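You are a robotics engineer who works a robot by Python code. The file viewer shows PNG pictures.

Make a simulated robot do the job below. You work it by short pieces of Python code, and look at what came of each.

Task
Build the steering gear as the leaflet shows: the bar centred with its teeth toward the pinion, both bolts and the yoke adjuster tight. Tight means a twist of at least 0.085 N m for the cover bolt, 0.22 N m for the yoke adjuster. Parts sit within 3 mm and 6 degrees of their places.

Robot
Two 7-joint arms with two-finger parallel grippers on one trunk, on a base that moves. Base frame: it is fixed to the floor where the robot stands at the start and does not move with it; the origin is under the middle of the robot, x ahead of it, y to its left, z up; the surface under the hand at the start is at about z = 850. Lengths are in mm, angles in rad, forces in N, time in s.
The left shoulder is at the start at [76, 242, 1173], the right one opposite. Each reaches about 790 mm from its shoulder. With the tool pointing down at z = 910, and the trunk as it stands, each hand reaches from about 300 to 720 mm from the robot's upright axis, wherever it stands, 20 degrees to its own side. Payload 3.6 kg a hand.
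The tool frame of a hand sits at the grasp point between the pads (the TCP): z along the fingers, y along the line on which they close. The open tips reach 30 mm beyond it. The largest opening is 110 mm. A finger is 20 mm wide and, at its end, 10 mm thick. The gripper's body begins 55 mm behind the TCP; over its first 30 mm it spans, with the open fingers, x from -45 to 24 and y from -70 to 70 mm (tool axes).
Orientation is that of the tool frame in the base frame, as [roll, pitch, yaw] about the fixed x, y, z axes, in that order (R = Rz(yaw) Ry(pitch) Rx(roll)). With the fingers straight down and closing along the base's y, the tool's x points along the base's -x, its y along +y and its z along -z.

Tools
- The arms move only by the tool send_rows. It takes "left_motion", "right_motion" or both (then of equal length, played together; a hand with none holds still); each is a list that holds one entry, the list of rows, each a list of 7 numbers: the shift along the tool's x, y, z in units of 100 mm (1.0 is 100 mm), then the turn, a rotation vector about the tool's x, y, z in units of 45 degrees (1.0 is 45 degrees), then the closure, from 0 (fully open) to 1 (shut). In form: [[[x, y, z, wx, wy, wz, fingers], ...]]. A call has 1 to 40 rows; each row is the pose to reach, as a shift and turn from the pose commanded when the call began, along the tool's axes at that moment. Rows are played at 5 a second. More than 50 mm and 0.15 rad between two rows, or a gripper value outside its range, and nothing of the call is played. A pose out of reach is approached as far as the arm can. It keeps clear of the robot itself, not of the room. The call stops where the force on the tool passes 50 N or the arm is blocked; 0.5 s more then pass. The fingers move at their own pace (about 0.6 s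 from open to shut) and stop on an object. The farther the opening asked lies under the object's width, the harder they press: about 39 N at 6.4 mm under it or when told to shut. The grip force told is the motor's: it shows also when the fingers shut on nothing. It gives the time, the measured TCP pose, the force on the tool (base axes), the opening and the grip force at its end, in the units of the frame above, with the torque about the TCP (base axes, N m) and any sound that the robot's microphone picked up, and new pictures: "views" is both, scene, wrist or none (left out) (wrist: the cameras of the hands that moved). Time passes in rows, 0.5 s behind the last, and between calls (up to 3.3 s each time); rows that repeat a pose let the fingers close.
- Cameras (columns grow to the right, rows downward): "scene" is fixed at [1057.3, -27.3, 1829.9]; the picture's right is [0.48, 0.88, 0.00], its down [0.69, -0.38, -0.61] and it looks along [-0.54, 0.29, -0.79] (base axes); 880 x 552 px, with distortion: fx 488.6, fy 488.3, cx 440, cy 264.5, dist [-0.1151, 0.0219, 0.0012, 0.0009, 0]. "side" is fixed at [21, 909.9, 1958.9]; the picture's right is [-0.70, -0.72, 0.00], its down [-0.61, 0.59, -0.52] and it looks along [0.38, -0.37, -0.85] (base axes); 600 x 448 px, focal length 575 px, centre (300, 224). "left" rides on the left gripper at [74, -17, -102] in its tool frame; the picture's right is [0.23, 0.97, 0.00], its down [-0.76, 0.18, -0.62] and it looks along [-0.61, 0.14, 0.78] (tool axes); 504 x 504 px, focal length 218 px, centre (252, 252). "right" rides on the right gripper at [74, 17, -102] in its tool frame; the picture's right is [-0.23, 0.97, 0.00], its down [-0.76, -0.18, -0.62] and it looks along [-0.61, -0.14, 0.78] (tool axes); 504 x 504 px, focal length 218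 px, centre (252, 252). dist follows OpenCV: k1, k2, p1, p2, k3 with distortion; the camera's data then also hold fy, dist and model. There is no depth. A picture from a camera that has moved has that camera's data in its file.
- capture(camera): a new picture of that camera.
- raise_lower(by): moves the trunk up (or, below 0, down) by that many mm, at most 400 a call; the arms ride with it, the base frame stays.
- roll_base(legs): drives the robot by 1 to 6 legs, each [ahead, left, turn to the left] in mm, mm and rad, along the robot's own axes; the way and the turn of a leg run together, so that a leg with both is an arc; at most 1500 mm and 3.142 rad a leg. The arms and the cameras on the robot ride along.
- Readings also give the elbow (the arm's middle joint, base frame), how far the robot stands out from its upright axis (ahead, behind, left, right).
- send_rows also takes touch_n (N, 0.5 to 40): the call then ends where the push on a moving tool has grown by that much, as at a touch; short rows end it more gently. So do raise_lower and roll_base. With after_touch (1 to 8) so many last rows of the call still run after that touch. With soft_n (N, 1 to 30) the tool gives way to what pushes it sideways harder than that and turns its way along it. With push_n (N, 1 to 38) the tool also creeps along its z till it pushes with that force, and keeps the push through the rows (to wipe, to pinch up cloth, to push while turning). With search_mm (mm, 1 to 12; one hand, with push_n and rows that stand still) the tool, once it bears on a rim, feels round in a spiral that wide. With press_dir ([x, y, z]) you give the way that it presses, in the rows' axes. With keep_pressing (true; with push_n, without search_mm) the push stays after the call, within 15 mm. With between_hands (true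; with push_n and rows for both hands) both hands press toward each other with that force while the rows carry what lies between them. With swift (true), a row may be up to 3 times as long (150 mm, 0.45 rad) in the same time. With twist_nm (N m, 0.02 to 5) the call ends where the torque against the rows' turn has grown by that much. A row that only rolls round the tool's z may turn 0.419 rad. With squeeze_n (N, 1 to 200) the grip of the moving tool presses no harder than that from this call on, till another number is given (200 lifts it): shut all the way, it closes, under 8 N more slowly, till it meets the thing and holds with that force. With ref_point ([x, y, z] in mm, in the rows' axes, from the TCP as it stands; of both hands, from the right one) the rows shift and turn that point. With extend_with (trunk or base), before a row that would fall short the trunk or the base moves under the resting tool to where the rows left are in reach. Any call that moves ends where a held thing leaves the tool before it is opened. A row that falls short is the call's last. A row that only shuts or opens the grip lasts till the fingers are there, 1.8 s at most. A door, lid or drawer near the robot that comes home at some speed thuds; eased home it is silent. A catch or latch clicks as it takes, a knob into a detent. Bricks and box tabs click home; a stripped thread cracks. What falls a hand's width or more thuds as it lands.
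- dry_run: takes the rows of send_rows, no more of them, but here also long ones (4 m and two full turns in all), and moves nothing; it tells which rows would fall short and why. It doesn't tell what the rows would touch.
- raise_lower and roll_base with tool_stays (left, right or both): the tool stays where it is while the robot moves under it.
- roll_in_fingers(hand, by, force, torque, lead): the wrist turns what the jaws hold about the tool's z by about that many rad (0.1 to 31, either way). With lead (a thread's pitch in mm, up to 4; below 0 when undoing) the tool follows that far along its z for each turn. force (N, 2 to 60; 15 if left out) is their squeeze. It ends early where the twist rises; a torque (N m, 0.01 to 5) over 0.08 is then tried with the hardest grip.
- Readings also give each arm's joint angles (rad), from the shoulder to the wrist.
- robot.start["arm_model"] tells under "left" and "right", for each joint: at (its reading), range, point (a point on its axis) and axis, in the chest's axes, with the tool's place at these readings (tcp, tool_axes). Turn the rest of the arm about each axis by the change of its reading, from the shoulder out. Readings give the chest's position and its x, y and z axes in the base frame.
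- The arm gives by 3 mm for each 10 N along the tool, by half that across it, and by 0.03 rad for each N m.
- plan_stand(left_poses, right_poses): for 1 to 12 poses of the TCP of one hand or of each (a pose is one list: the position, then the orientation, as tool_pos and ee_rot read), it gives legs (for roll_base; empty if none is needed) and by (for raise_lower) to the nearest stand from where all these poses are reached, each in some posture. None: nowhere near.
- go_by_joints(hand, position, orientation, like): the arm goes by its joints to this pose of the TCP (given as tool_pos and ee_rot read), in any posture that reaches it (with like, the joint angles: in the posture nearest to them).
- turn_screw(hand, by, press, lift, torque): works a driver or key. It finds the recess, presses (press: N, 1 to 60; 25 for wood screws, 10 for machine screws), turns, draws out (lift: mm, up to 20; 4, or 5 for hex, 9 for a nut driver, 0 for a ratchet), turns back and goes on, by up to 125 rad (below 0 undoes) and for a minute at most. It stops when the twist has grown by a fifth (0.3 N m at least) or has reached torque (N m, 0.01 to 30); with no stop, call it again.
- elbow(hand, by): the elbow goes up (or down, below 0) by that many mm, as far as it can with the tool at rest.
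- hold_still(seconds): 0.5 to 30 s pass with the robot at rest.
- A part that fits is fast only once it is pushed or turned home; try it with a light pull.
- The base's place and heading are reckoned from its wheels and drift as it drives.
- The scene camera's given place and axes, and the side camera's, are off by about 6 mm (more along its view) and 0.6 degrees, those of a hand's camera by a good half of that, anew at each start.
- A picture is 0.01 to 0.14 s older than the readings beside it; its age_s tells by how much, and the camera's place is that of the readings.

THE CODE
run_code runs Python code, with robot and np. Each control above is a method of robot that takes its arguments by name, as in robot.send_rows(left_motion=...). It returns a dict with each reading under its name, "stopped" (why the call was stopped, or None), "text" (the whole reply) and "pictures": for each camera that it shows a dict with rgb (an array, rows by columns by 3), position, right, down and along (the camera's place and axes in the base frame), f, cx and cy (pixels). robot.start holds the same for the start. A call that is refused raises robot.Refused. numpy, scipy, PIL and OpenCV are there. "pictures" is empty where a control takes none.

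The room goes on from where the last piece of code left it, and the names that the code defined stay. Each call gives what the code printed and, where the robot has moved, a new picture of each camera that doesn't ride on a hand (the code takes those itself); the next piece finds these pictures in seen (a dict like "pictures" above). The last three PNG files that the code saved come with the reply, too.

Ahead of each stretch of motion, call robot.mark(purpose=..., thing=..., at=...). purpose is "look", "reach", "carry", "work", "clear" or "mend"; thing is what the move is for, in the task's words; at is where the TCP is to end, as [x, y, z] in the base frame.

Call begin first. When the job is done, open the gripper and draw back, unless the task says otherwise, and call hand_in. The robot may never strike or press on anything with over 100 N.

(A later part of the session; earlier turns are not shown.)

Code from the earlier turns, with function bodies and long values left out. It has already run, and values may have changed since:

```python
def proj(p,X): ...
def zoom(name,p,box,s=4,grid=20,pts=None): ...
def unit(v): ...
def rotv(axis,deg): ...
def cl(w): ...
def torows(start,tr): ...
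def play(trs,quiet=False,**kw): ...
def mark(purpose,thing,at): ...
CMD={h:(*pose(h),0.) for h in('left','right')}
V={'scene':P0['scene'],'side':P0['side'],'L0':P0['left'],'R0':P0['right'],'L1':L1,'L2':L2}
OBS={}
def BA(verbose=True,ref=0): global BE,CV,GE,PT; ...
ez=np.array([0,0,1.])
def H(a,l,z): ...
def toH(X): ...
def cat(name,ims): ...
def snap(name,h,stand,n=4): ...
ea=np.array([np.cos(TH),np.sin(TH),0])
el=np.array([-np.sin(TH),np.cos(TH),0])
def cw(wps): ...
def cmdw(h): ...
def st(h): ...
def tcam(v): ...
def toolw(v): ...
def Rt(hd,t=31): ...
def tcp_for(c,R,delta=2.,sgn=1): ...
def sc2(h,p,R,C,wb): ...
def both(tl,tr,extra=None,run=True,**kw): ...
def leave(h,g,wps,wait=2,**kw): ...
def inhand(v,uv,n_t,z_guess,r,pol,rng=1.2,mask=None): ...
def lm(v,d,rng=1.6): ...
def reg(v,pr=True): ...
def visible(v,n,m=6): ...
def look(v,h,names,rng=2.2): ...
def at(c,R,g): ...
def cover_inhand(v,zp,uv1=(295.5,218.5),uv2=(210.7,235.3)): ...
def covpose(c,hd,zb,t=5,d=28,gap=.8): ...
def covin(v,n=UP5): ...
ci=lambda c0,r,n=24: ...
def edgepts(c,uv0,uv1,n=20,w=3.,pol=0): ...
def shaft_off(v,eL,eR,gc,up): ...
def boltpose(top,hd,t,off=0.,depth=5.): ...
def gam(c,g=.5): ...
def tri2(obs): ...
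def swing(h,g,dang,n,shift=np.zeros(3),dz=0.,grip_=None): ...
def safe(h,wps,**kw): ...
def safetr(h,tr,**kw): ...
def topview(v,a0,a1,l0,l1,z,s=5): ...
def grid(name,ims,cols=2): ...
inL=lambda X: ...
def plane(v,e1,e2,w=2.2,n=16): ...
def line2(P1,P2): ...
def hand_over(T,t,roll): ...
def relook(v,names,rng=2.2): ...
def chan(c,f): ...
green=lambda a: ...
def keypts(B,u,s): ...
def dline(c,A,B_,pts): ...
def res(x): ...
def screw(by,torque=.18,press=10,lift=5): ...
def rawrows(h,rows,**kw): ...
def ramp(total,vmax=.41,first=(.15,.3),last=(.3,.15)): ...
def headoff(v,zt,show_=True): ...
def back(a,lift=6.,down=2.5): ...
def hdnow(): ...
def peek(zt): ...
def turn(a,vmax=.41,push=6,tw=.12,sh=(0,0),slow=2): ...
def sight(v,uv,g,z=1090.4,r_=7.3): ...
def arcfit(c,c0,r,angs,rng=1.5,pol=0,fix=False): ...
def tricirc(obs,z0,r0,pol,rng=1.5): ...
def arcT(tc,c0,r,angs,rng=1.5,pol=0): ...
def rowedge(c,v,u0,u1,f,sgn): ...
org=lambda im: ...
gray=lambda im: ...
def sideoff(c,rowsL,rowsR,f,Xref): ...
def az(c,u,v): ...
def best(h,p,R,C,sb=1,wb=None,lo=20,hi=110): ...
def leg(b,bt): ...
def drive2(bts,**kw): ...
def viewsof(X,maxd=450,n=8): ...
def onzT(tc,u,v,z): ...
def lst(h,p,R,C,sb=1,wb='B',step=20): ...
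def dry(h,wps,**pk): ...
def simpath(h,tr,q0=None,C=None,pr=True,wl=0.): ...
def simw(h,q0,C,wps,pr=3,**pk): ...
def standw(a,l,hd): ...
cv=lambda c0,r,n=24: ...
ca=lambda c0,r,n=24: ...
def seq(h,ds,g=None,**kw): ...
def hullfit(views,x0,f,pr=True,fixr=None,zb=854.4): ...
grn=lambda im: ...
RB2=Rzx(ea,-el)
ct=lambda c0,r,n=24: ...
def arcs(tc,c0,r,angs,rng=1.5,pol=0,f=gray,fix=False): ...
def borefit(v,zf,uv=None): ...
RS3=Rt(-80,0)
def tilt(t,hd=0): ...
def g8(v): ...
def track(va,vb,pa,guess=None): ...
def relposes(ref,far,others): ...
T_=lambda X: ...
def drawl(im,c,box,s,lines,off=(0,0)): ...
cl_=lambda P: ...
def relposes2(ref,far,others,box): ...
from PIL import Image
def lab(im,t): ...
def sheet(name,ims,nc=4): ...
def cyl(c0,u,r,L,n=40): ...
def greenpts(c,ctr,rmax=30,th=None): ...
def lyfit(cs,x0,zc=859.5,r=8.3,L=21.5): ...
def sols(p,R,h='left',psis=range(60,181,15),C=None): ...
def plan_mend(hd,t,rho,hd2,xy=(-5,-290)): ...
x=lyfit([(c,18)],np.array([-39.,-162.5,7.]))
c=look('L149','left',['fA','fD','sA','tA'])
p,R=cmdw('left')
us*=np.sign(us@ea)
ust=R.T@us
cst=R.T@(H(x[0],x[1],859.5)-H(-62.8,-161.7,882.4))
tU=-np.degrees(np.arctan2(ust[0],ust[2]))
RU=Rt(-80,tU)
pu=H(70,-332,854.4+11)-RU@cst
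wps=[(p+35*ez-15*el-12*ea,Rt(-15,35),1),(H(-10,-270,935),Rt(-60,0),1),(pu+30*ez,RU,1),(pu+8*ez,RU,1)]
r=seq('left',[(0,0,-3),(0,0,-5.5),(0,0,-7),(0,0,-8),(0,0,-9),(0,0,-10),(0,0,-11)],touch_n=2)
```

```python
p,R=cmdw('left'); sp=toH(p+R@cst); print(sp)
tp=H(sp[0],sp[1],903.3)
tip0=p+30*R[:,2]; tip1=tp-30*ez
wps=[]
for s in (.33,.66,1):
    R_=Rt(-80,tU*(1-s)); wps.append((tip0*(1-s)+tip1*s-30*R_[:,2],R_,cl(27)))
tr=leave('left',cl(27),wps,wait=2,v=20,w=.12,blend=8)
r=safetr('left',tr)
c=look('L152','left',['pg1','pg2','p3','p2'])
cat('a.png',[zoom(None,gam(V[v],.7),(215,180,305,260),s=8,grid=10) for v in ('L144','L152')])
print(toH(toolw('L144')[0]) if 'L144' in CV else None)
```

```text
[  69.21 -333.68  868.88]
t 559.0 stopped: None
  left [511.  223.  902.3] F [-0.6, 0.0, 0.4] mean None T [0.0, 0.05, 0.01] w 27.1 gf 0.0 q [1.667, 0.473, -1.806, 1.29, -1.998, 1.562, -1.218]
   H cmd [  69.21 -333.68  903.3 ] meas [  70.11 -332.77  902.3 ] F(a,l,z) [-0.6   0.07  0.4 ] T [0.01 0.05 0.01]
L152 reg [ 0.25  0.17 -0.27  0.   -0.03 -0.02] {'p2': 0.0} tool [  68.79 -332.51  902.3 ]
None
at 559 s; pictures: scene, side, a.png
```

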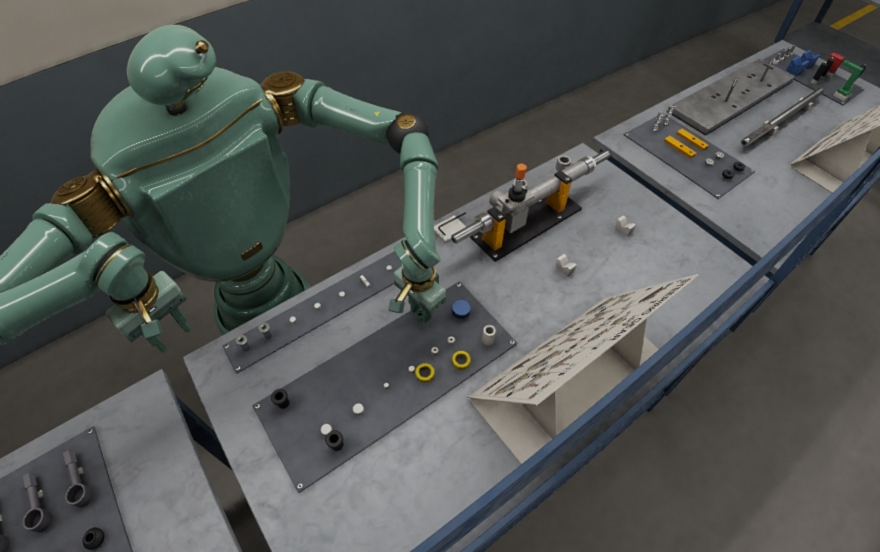

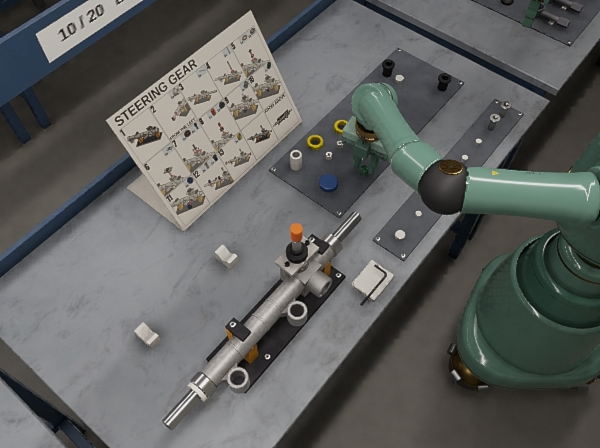

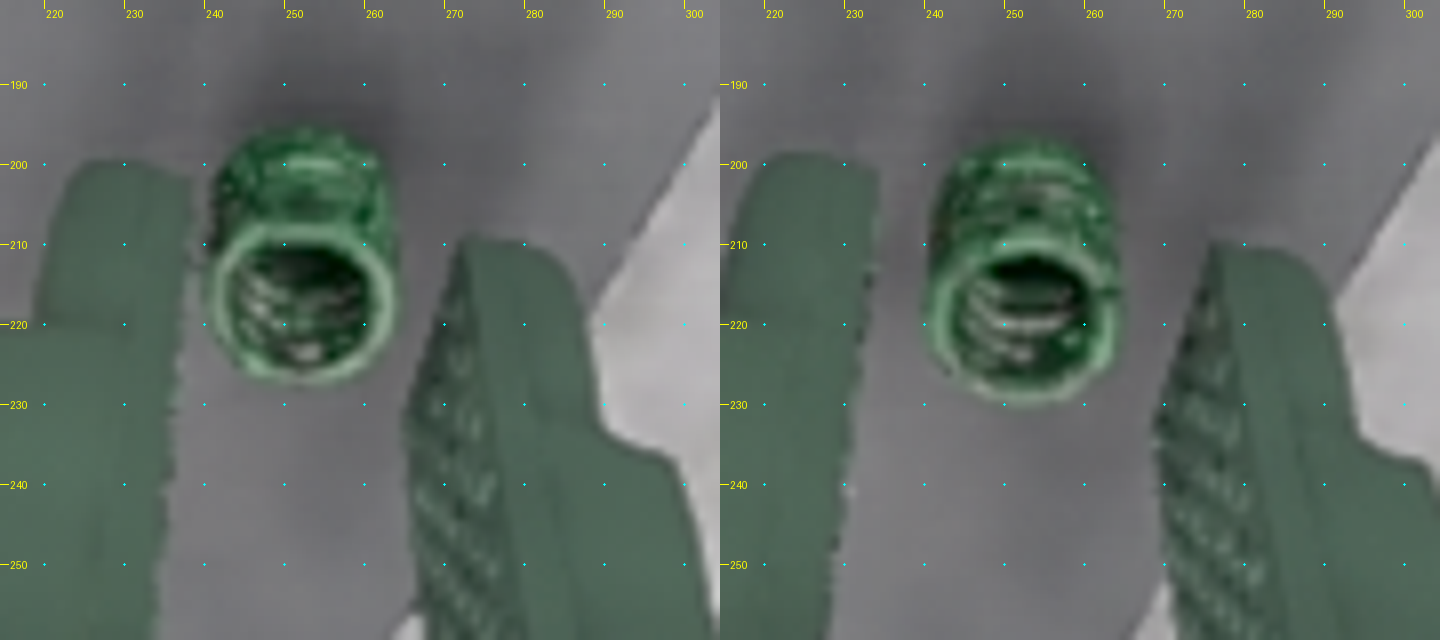

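```python
relposes2('L152',None,['L144','L145','L129'],(195,185,320))
for v,zf in (('L145',28.65),('L152',26.5)):
    tc=tcam(v); print(v,[arcs(tc,onzT(tc,252.3,218.5 if v=='L145' else 219.5,z),6.2,np.r_[0:360:15],1.,1)for z in (zf,)])
```

```text
L144 shift in tool of L152 [-1.31  0.3  -2.52] [-0.04 -0.13 -0.04] 44 0.16
L145 shift in tool of L152 [-0.93  0.01 -2.73] [-0.08 -0.01 -0.05] 46 0.15
L129 shift in tool of L152 [ 2.26 -0.46 -2.63] [ 0.04 -0.28 -0.32] 46 0.19
L145 [(array([-0.92,  0.24, 28.65]), np.float64(6.62), np.float64(0.3))]
L152 [(array([-0.44,  0.47, 26.5 ]), np.float64(6.73), np.float64(0.29))]
at 559 s; pictures: none, as the robot has not moved
```

```python
r=seq('left',[(0,0,1.0,cl(27)),(0,0,1.0,1.),(0,0,1.0,1.),(0,0,1.0,1.),(0,0,1.0,1.)],squeeze_n=16)
snap('L153','left',5); relposes2('L152',None,['L153'],(195,185,320))
cat('a.png',[zoom(None,gam(V[v],.7),(215,180,305,260),s=8,grid=10) for v in ('L145','L153')])
```

```text
t 560.7 stopped: None
  left [510.  223.7 903.6] F [0.3, 0.6, 0.3] mean [-0.36, 0.07, -0.2] T [-0.02, -0.04, 0.0] w 16.8 gf 13.9 q [1.67, 0.475, -1.806, 1.292, -1.998, 1.566, -1.22]
   H cmd [  69.21 -333.68  904.3 ] meas [  69.18 -331.98  903.6 ] F(a,l,z) [0.37 0.56 0.3 ] T [-0.02 -0.04  0.  ]
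L153 shift in tool of L152 [-0.71  0.07 -1.58] [-0.13 -0.08 -0.03] 52 0.18
at 561 s; pictures: scene, side, a.png
```

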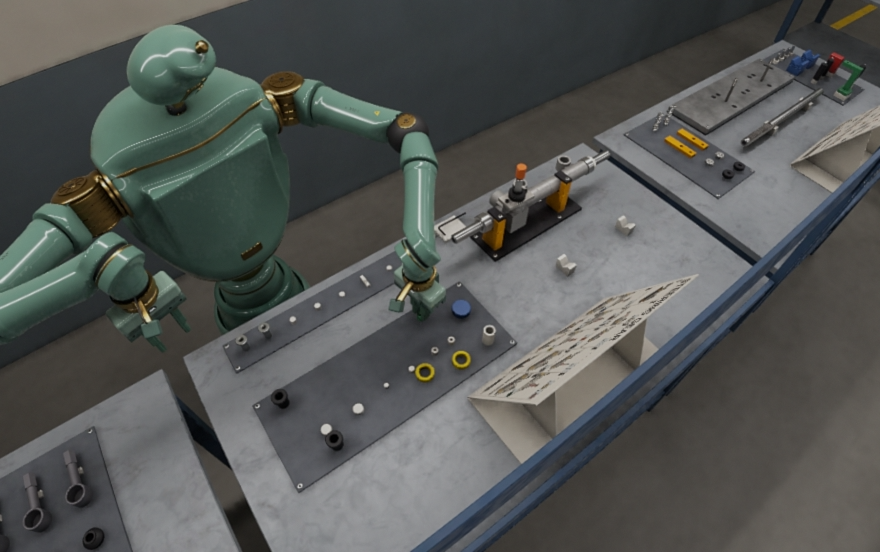

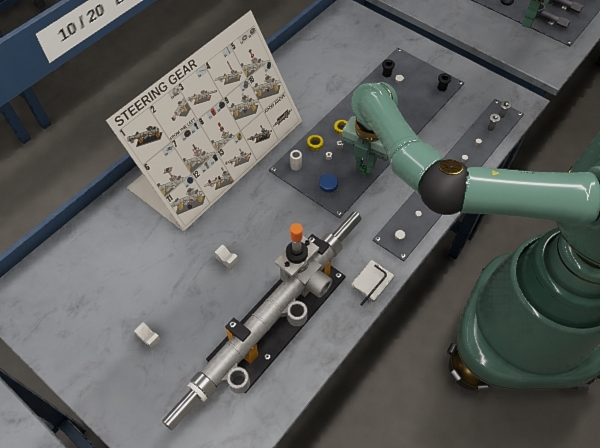

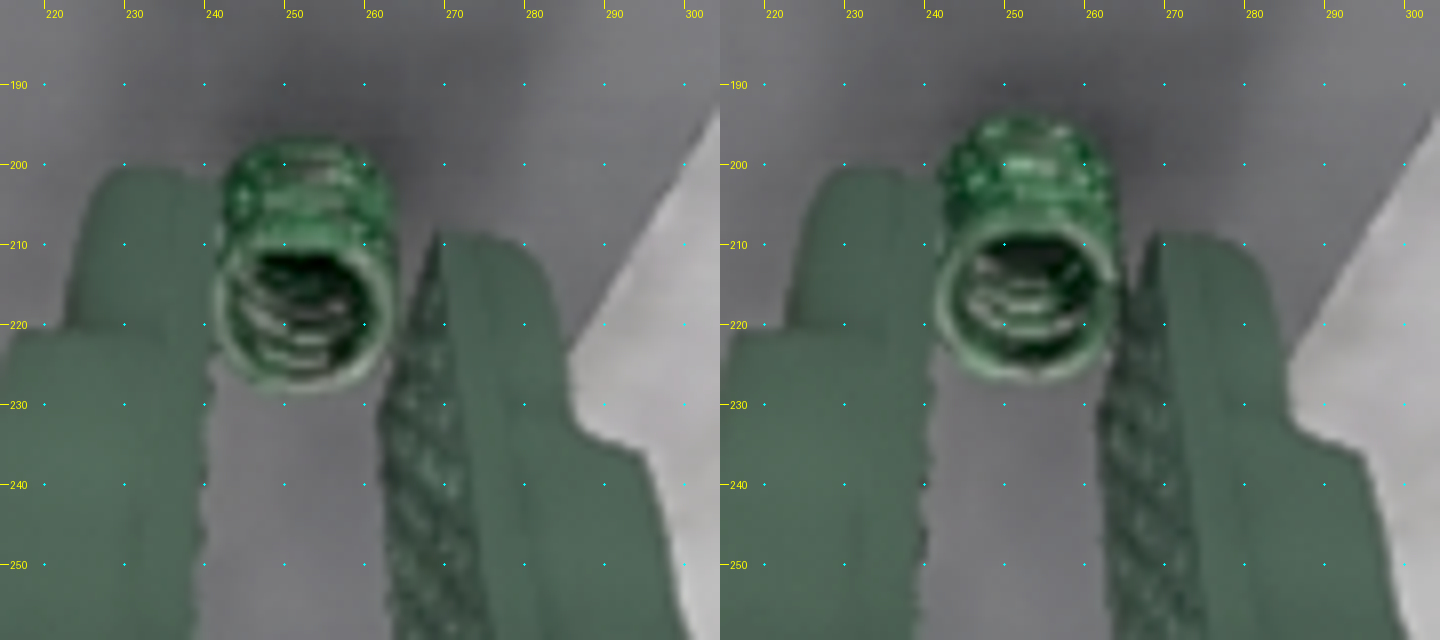

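```python
p,R=cmdw('left'); g=1.
wps=[(p+25*ez,R,g),(H(30,-325,1000),tilt(22,-3),g),(H(-105,-130,1015),tilt(70,-10),g),(H(-144,-15,958),tilt(90,0),g),(H(-127,-1,944),tilt(90,0),g)]
d_=dry('left',wps,v=26,w=.1,blend=20); print(d_)
if 'every row' in d_[1]:
    mark('carry','spring',H(-127,-1,944))
    r=safe('left',wps,v=26,w=.1,blend=20)
    snap('L154','left',5)
    cat('a.png',[zoom(None,gam(V[v],.7),(195,150,315,270),s=6,grid=10) for v in ('L131','L154')])
```

```text
(23, 'every row is in reach')
t 565.8 stopped: None
  left [281.6 535.7 943.8] F [-0.1, 0.0, -0.7] mean None T [0.0, -0.01, -0.01] w 16.8 gf 14.2 q [1.885, 1.677, -2.581, 1.669, -1.597, -0.979, -1.211]
   H cmd [-127.   -1.  944.] meas [-127.7     0.81  943.8 ] F(a,l,z) [-0.1   0.01 -0.7 ] T [-0.   -0.01 -0.01]
at 566 s; pictures: scene, side, a.png
```

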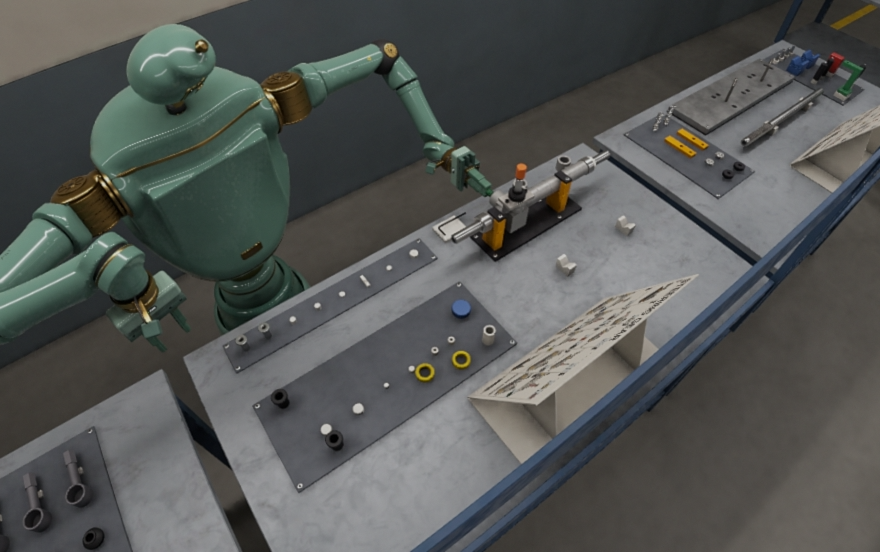

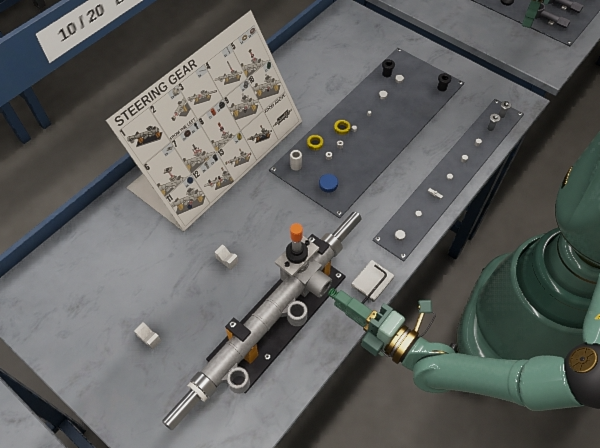

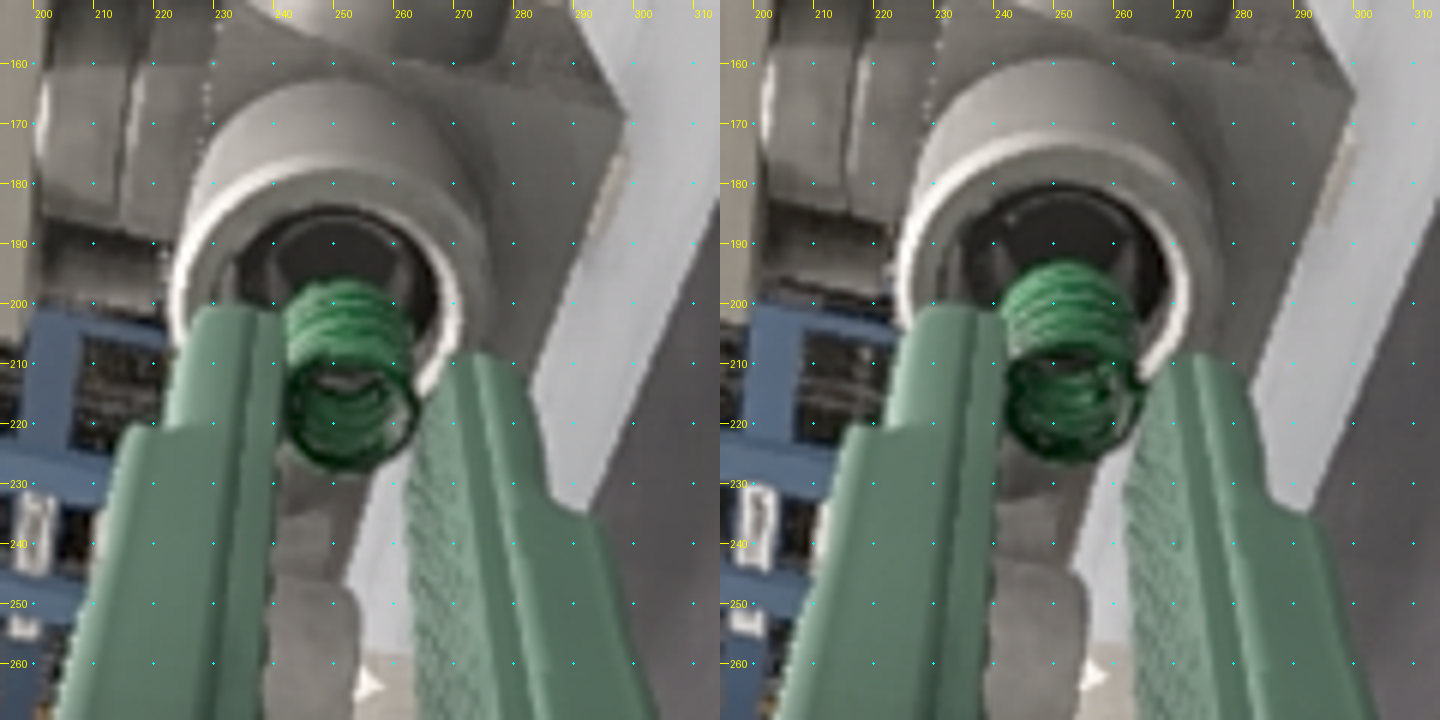

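```python
relposes('L133','L131',['L132','L154'])
print(borefit('L154',58.3,(250,199)), borefit('L131',58.3,(248,203)))
tc=tcam('L154')
def sppts(rear,tilt_=0.,tl2=0.):
    ax=unit(np.array([np.tan(np.radians(tilt_)),np.tan(np.radians(tl2)),1.])); return cyl(np.array(rear)+11*ax,ax,8.3,21.)
cat('a.png',[zoom(None,gam(V['L154'],.7),(225,180,285,240),s=10,grid=0,pts=proj(tc,sppts(*a))) for a in (((.6,.2,27.5),0),((.6,.2,27.5),4))]+[zoom(None,gam(V['L131'],.7),(225,180,285,240),s=10,grid=0,pts=proj(tc,sppts((-1.2,.2,28.9),0)))])
```

```text
L131 shift in tool of L133 [  3.04   1.17 -27.08] deg [ 0.06 -0.09  0.  ] meas [  3.7    0.76 -27.08]
L132 shift in tool of L133 [  1.21   0.22 -14.26] deg [0.02 0.02 0.02] meas [  1.63   1.53 -14.22]
L154 shift in tool of L133 [  0.19   0.69 -27.8 ] deg [ 0.07 -0.31  0.07] meas [ -0.25   1.66 -27.4 ]
152 0.06368232533219498
(array([ 0.04, -0.33, 58.3 ]), np.float64(20.06), np.float64(0.2)) (array([-3.22, -0.58, 58.3 ]), np.float64(20.29), np.float64(0.23))
at 566 s; pictures: a.png
```

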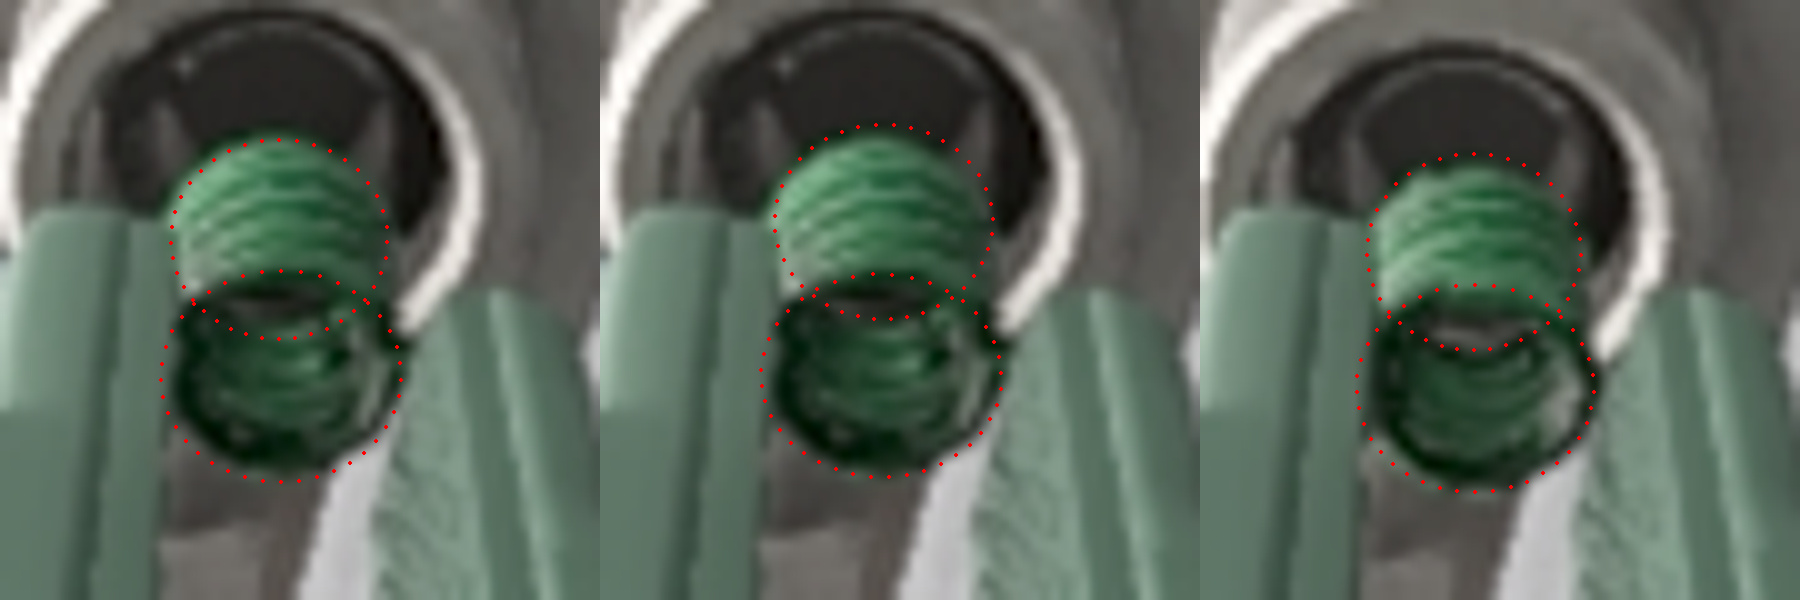

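```python
mark('carry','spring',H(-103,1,944))
p,R=cmdw('left')
r=safe('left',[(H(-120,.7,944),RB2,1.),(H(-112,.8,944),RB2,1.)],v=6,w=.1,blend=2,touch_n=2.5)
snap('L155','left',5); relposes('L133','L131',['L155'])
cat('a.png',[zoom(None,gam(V[v],.6),(215,165,295,245),s=9,grid=10) for v in ('L132','L155')])
```

```text
t 567.1 stopped: None
  left [297.3 537.5 944.4] F [-0.5, 0.4, -0.2] mean None T [0.04, 0.01, -0.02] w 16.8 gf 14.0 q [1.861, 1.613, -2.578, 1.641, -1.527, -1.005, -1.216]
   H cmd [-112.     0.8  944. ] meas [-111.9     1.07  944.4 ] F(a,l,z) [-0.45  0.46 -0.2 ] T [ 0.04  0.01 -0.02]
L131 shift in tool of L133 [  3.13   1.34 -27.08] deg [ 0.09 -0.1   0.  ] meas [  3.7    0.76 -27.08]
L155 shift in tool of L133 [ -1.5    1.32 -11.91] deg [ 0.05 -0.26  0.03] meas [ -0.52   1.03 -11.6 ]
152 0.06132424243122614
at 567 s; pictures: scene, side, a.png
```

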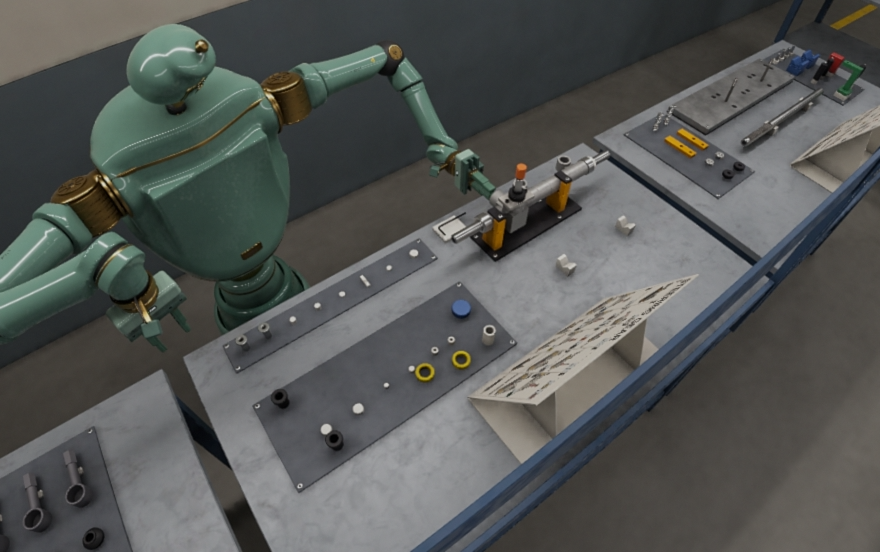

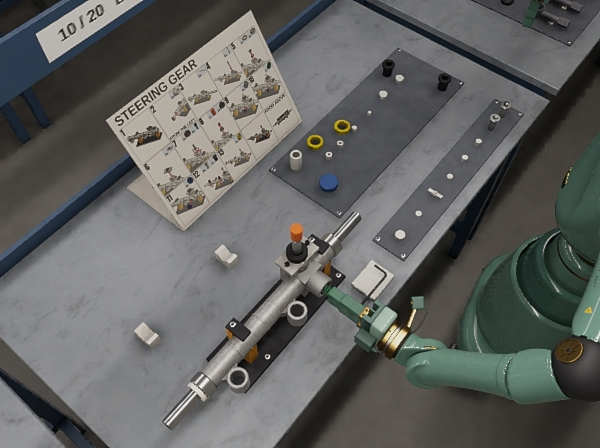

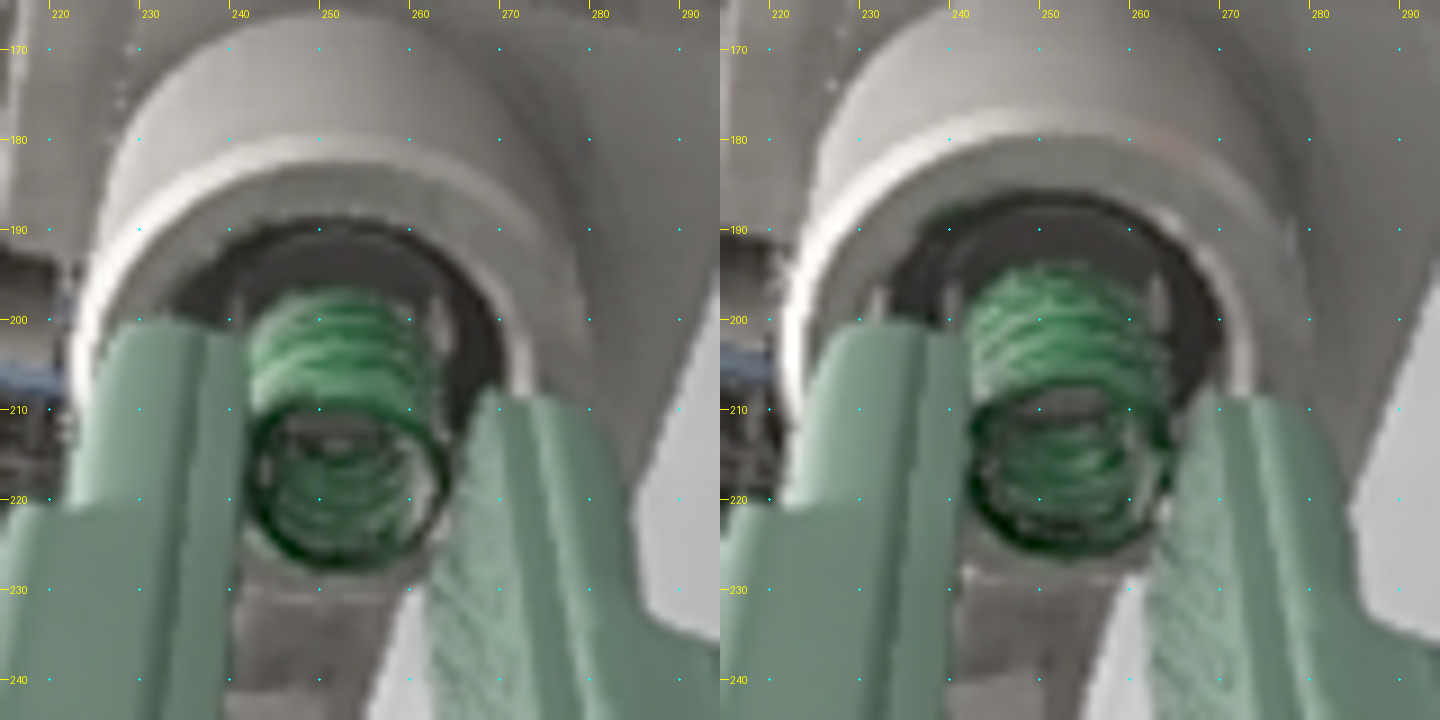

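```python
r=seq('left',[(2.5,0,.4),(5,0,.4),(7.5,0,.4),(9.2,0,.4),(9.2,0,.4),(9.2,0,.4)],touch_n=2.5)
snap('L156','left',5); relposes('L133','L131',['L156'])
cat('a.png',[zoom(None,gam(V[v],.6),(215,165,295,245),s=9,grid=10) for v in ('L155','L156')])
```

```text
t 568.4 stopped: None
  left [306.  539.2 943.4] F [-1.6, -1.2, 1.5] mean [-0.36, -0.33, -0.09] T [0.0, -0.04, -0.02] w 16.8 gf 13.9 q [1.854, 1.574, -2.578, 1.625, -1.487, -1.018, -1.22]
   H cmd [-102.8    0.8  944.4] meas [-103.07    1.92  943.4 ] F(a,l,z) [-1.73 -1.    1.5 ] T [-0.   -0.04 -0.02]
L131 shift in tool of L133 [  3.09   1.31 -27.08] deg [ 0.09 -0.1   0.01] meas [  3.7    0.76 -27.08]
L156 shift in tool of L133 [-1.61  1.05 -1.47] deg [ 0.05 -0.24  0.03] meas [-1.38  2.   -2.78]
152 0.0510146969350842
at 568 s; pictures: scene, side, a.png
```

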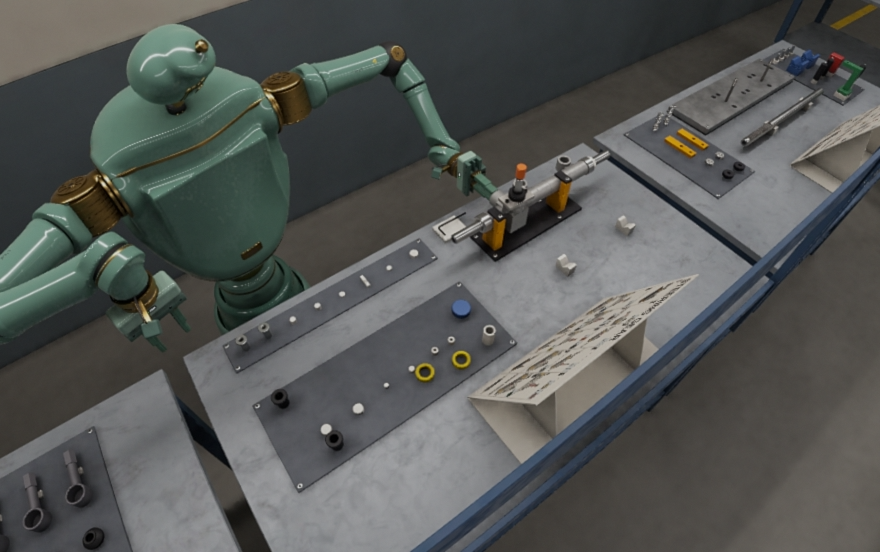

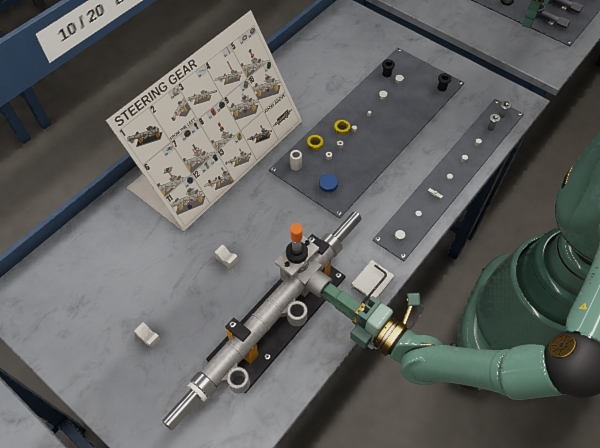

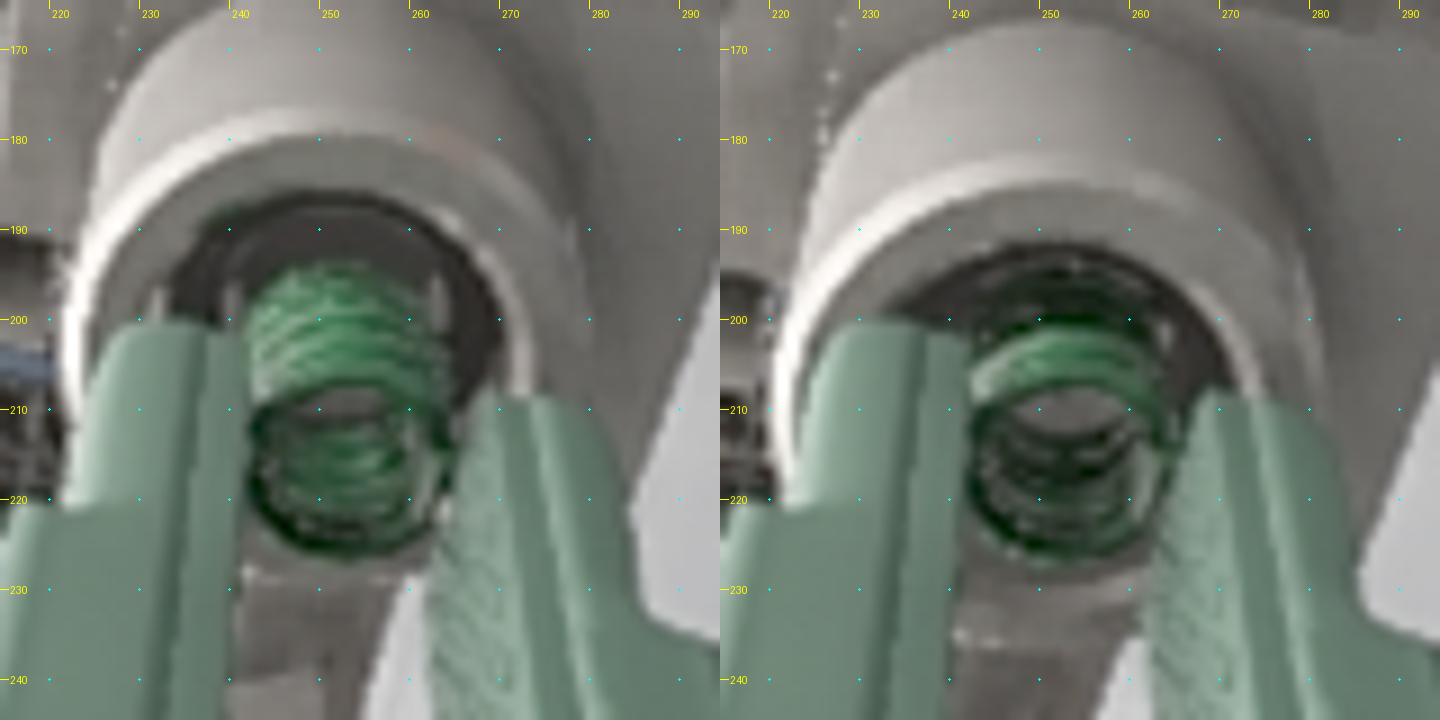

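```python
mark('work','spring',H(-103,.8,948))
p,R=cmdw('left'); P_in=p.copy()
def piv(p0,R0,loc,dz,deg,da=0.,dl=0.):
    """tip the hand up by deg about the tool point loc, and shift that point"""
    c0=p0+R0@np.array(loc); Rn=rotv(el,-deg)@R0
    return c0+dz*ez+da*ea+dl*el-Rn@np.array(loc),Rn
print(piv(p,R,(0,8.5,30),0,5)[1][:,2]@ez)
def playw(h,poses,**kw):
    r=play({h:cw(poses)},**kw); st(h); return r
g=cl(12)
rows=[(p,R,g)]*2+[(*piv(p,R,(0,8.5,30),4.2*s,5*s),g) for s in (.2,.4,.6,.8,1,1,1,1)]
print(robot.dry_run(left_motion=[torows(CMD['left'],cw(rows))])['text'])
r=playw('left',rows,squeeze_n=5)
snap('L157','left',5)
cat('a.png',[zoom(None,gam(V[v],.6),(215,165,295,245),s=9,grid=10) for v in ('L156','L157')])
```

```text
0.08715574274765832
every row is in reach
t 570.5 stopped: stopped in row 8 (left hand): the held thing left the tool; the commanded pose is now the measured one
  left [306.4 539.3 945. ] F [0.2, 0.5, -0.4] mean None T [-0.01, 0.0, 0.03] w 12.7 gf 0.5 q [1.772, 1.511, -2.578, 1.585, -1.365, -1.211, -1.173]
   H cmd [-102.84    2.08  945.25] meas [-102.67    1.98  945.  ] F(a,l,z) [ 0.26  0.47 -0.4 ] T [-0.01  0.    0.03]
at 570 s; pictures: scene, side, a.png
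```

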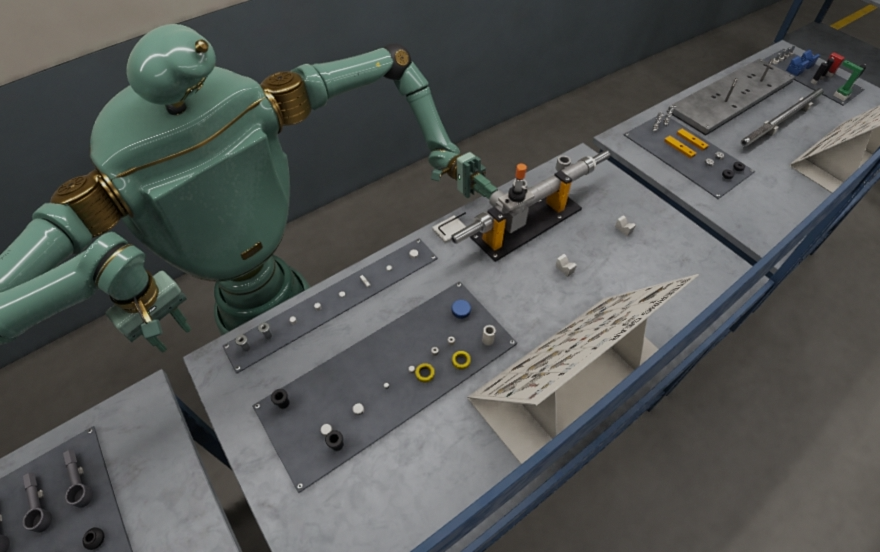

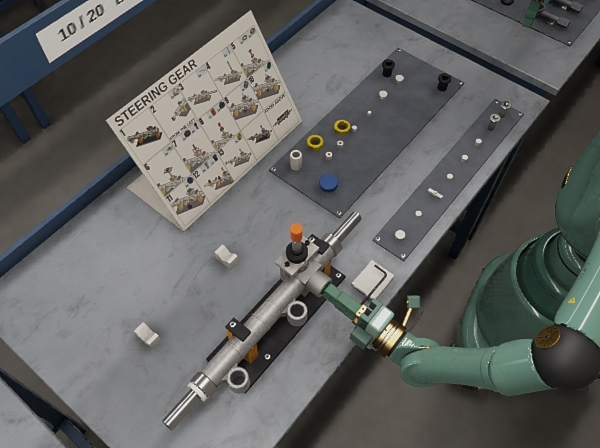

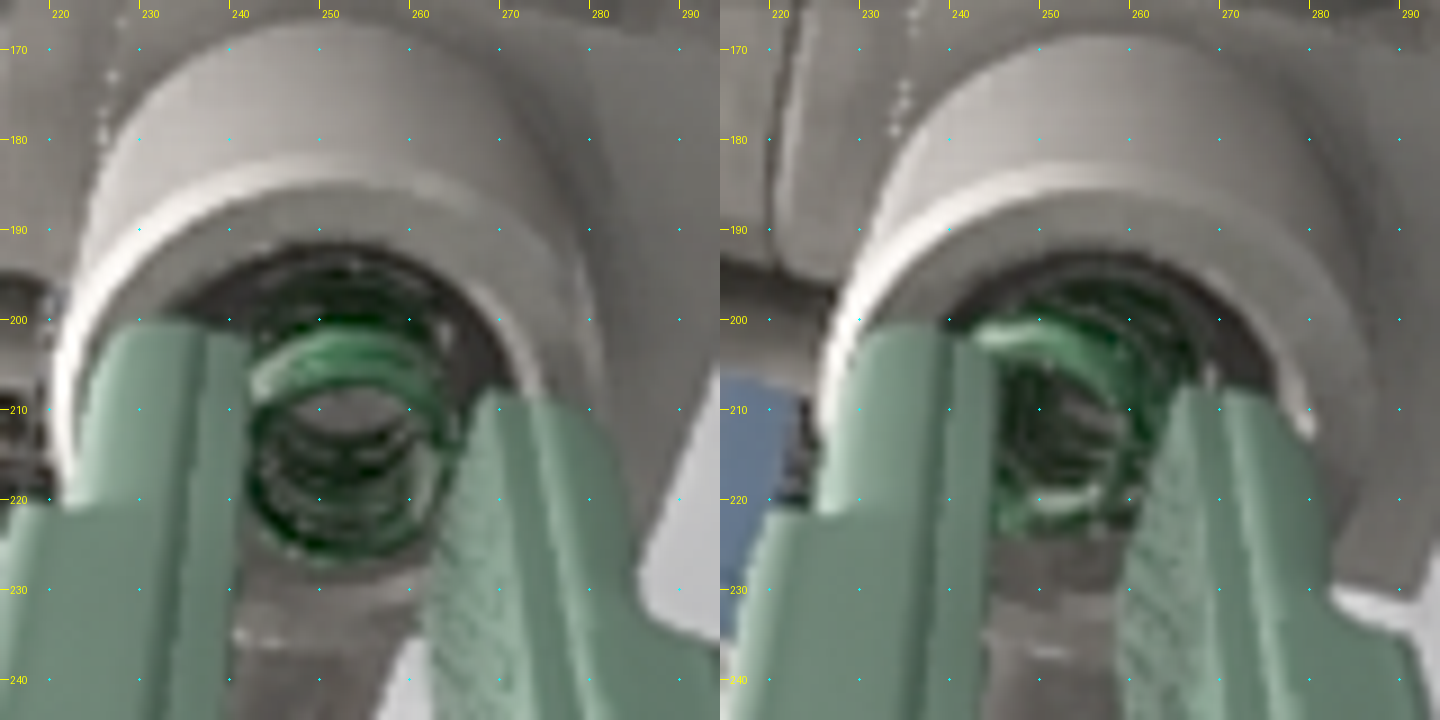

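```python
p,R=cmdw('left'); print('pitch',np.degrees(np.arcsin(R[:,2]@ez)),'tip',toH(p+30*R[:,2]),'was',toH(P_in+30*ea), 'grip',CMD['left'][2],cl(12))
g=cl(12)
rows=[(*piv(p,R,(0,6,30),dz,0,da,-.5),g) for dz,da in ((-1.5,0),(-3.2,.2),(-4.8,.6),(-5.6,1.2),(-5.6,1.6),(-5.6,1.6),(-5.6,1.6))]
r=playw('left',rows,squeeze_n=5)
snap('L158','left',5); relposes('L133','L131',['L158'])
cat('a.png',[zoom(None,gam(V[v],.6),(215,165,295,245),s=9,grid=10) for v in ('L157','L158')])
```

```text
pitch 4.428936318101167 tip [-72.93   2.11 947.56] was [-72.8   0.8 944.4] grip 0.8909090909090909 0.8909090909090909
t 571.9 stopped: None
  left [307.4 538.5 939.8] F [0.1, -0.7, 0.2] mean [-0.04, -0.25, -0.08] T [0.02, 0.05, -0.03] w 12.7 gf 0.1 q [1.728, 1.501, -2.543, 1.581, -1.351, -1.223, -1.175]
   H cmd [-101.24    1.58  939.65] meas [-101.75    1.08  939.8 ] F(a,l,z) [ 0.01 -0.71  0.2 ] T [ 0.03  0.05 -0.03]
L131 shift in tool of L133 [  3.1    1.42 -27.08] deg [ 0.13 -0.1   0.02] meas [  3.7    0.76 -27.08]
L158 shift in tool of L133 [-0.24  1.96 -2.05] deg [ 2.88 -0.14  0.3 ] meas [-0.55  5.6  -1.44]
152 0.018180336184457246
at 572 s; pictures: scene, side, a.png
```

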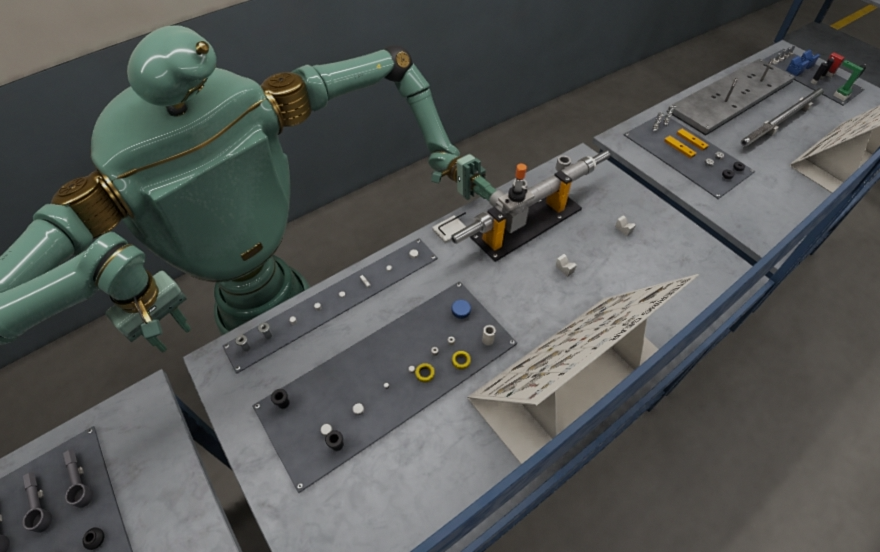

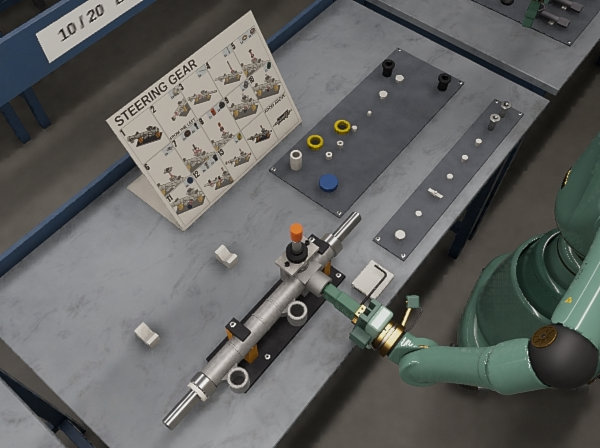

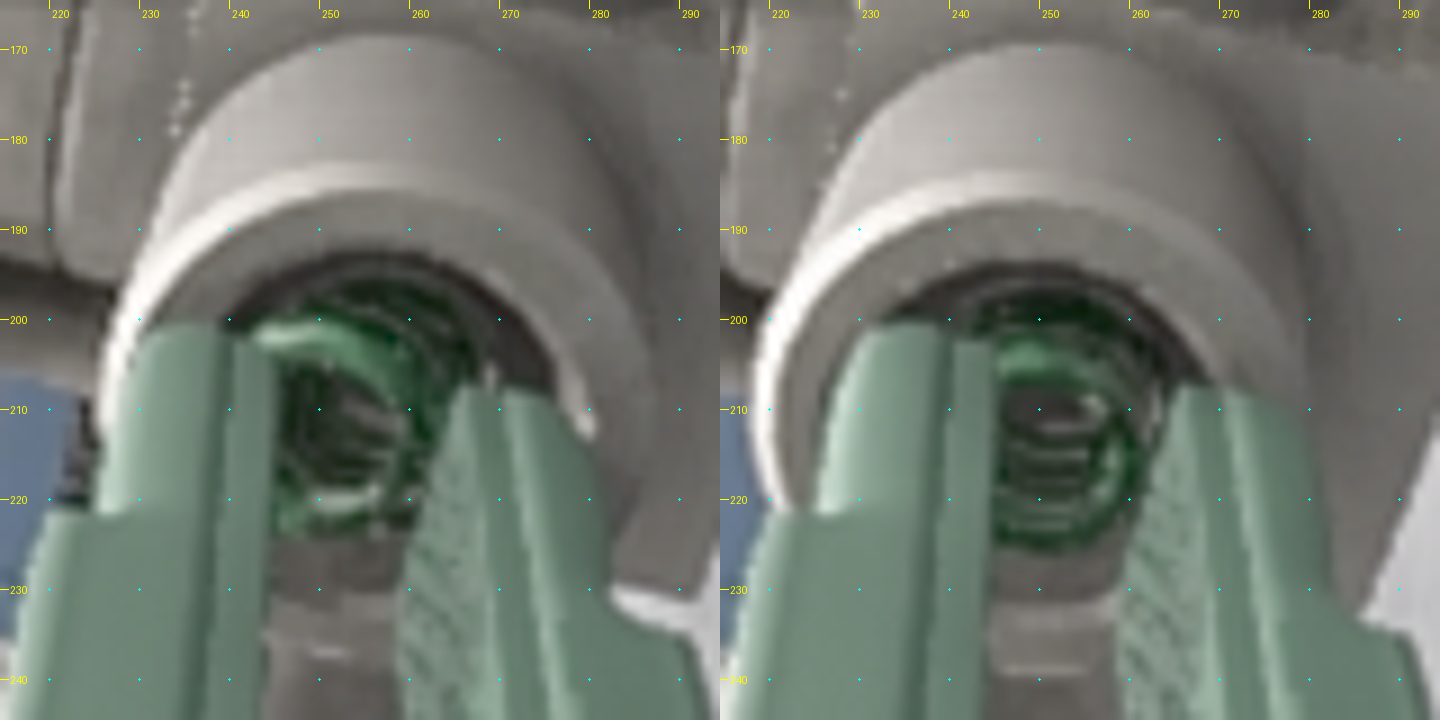

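```python
p,R=cmdw('left')
rows=[(*piv(p,R,(0,6.3,30),-.3*s,-7.4*s,0,0),g) for s in (.25,.5,.75,1,1,1)]
r=playw('left',rows,touch_n=3)
snap('L159','left',5)
cat('a.png',[zoom(None,gam(V[v],.6),(215,165,295,245),s=9,grid=10) for v in ('L158','L159')])
p,R=cmdw('left'); print('pitch',np.degrees(np.arcsin(R[:,2]@ez)),'tip',toH(p+30*R[:,2]))
```

```text
t 573.3 stopped: None
  left [308.  538.2 944. ] F [-0.7, -0.1, -0.1] mean [-0.64, -0.1, 0.39] T [-0.01, -0.02, 0.01] w 12.7 gf 0.1 q [1.812, 1.623, -2.466, 1.662, -1.578, -0.864, -1.248]
   H cmd [-100.48    1.58  943.23] meas [-101.18    0.73  944.  ] F(a,l,z) [-0.71 -0.01 -0.1 ] T [-0.01 -0.02  0.01]
pitch -2.9710606756272266 tip [-70.52   1.61 941.67]
at 573 s; pictures: scene, side, a.png
```

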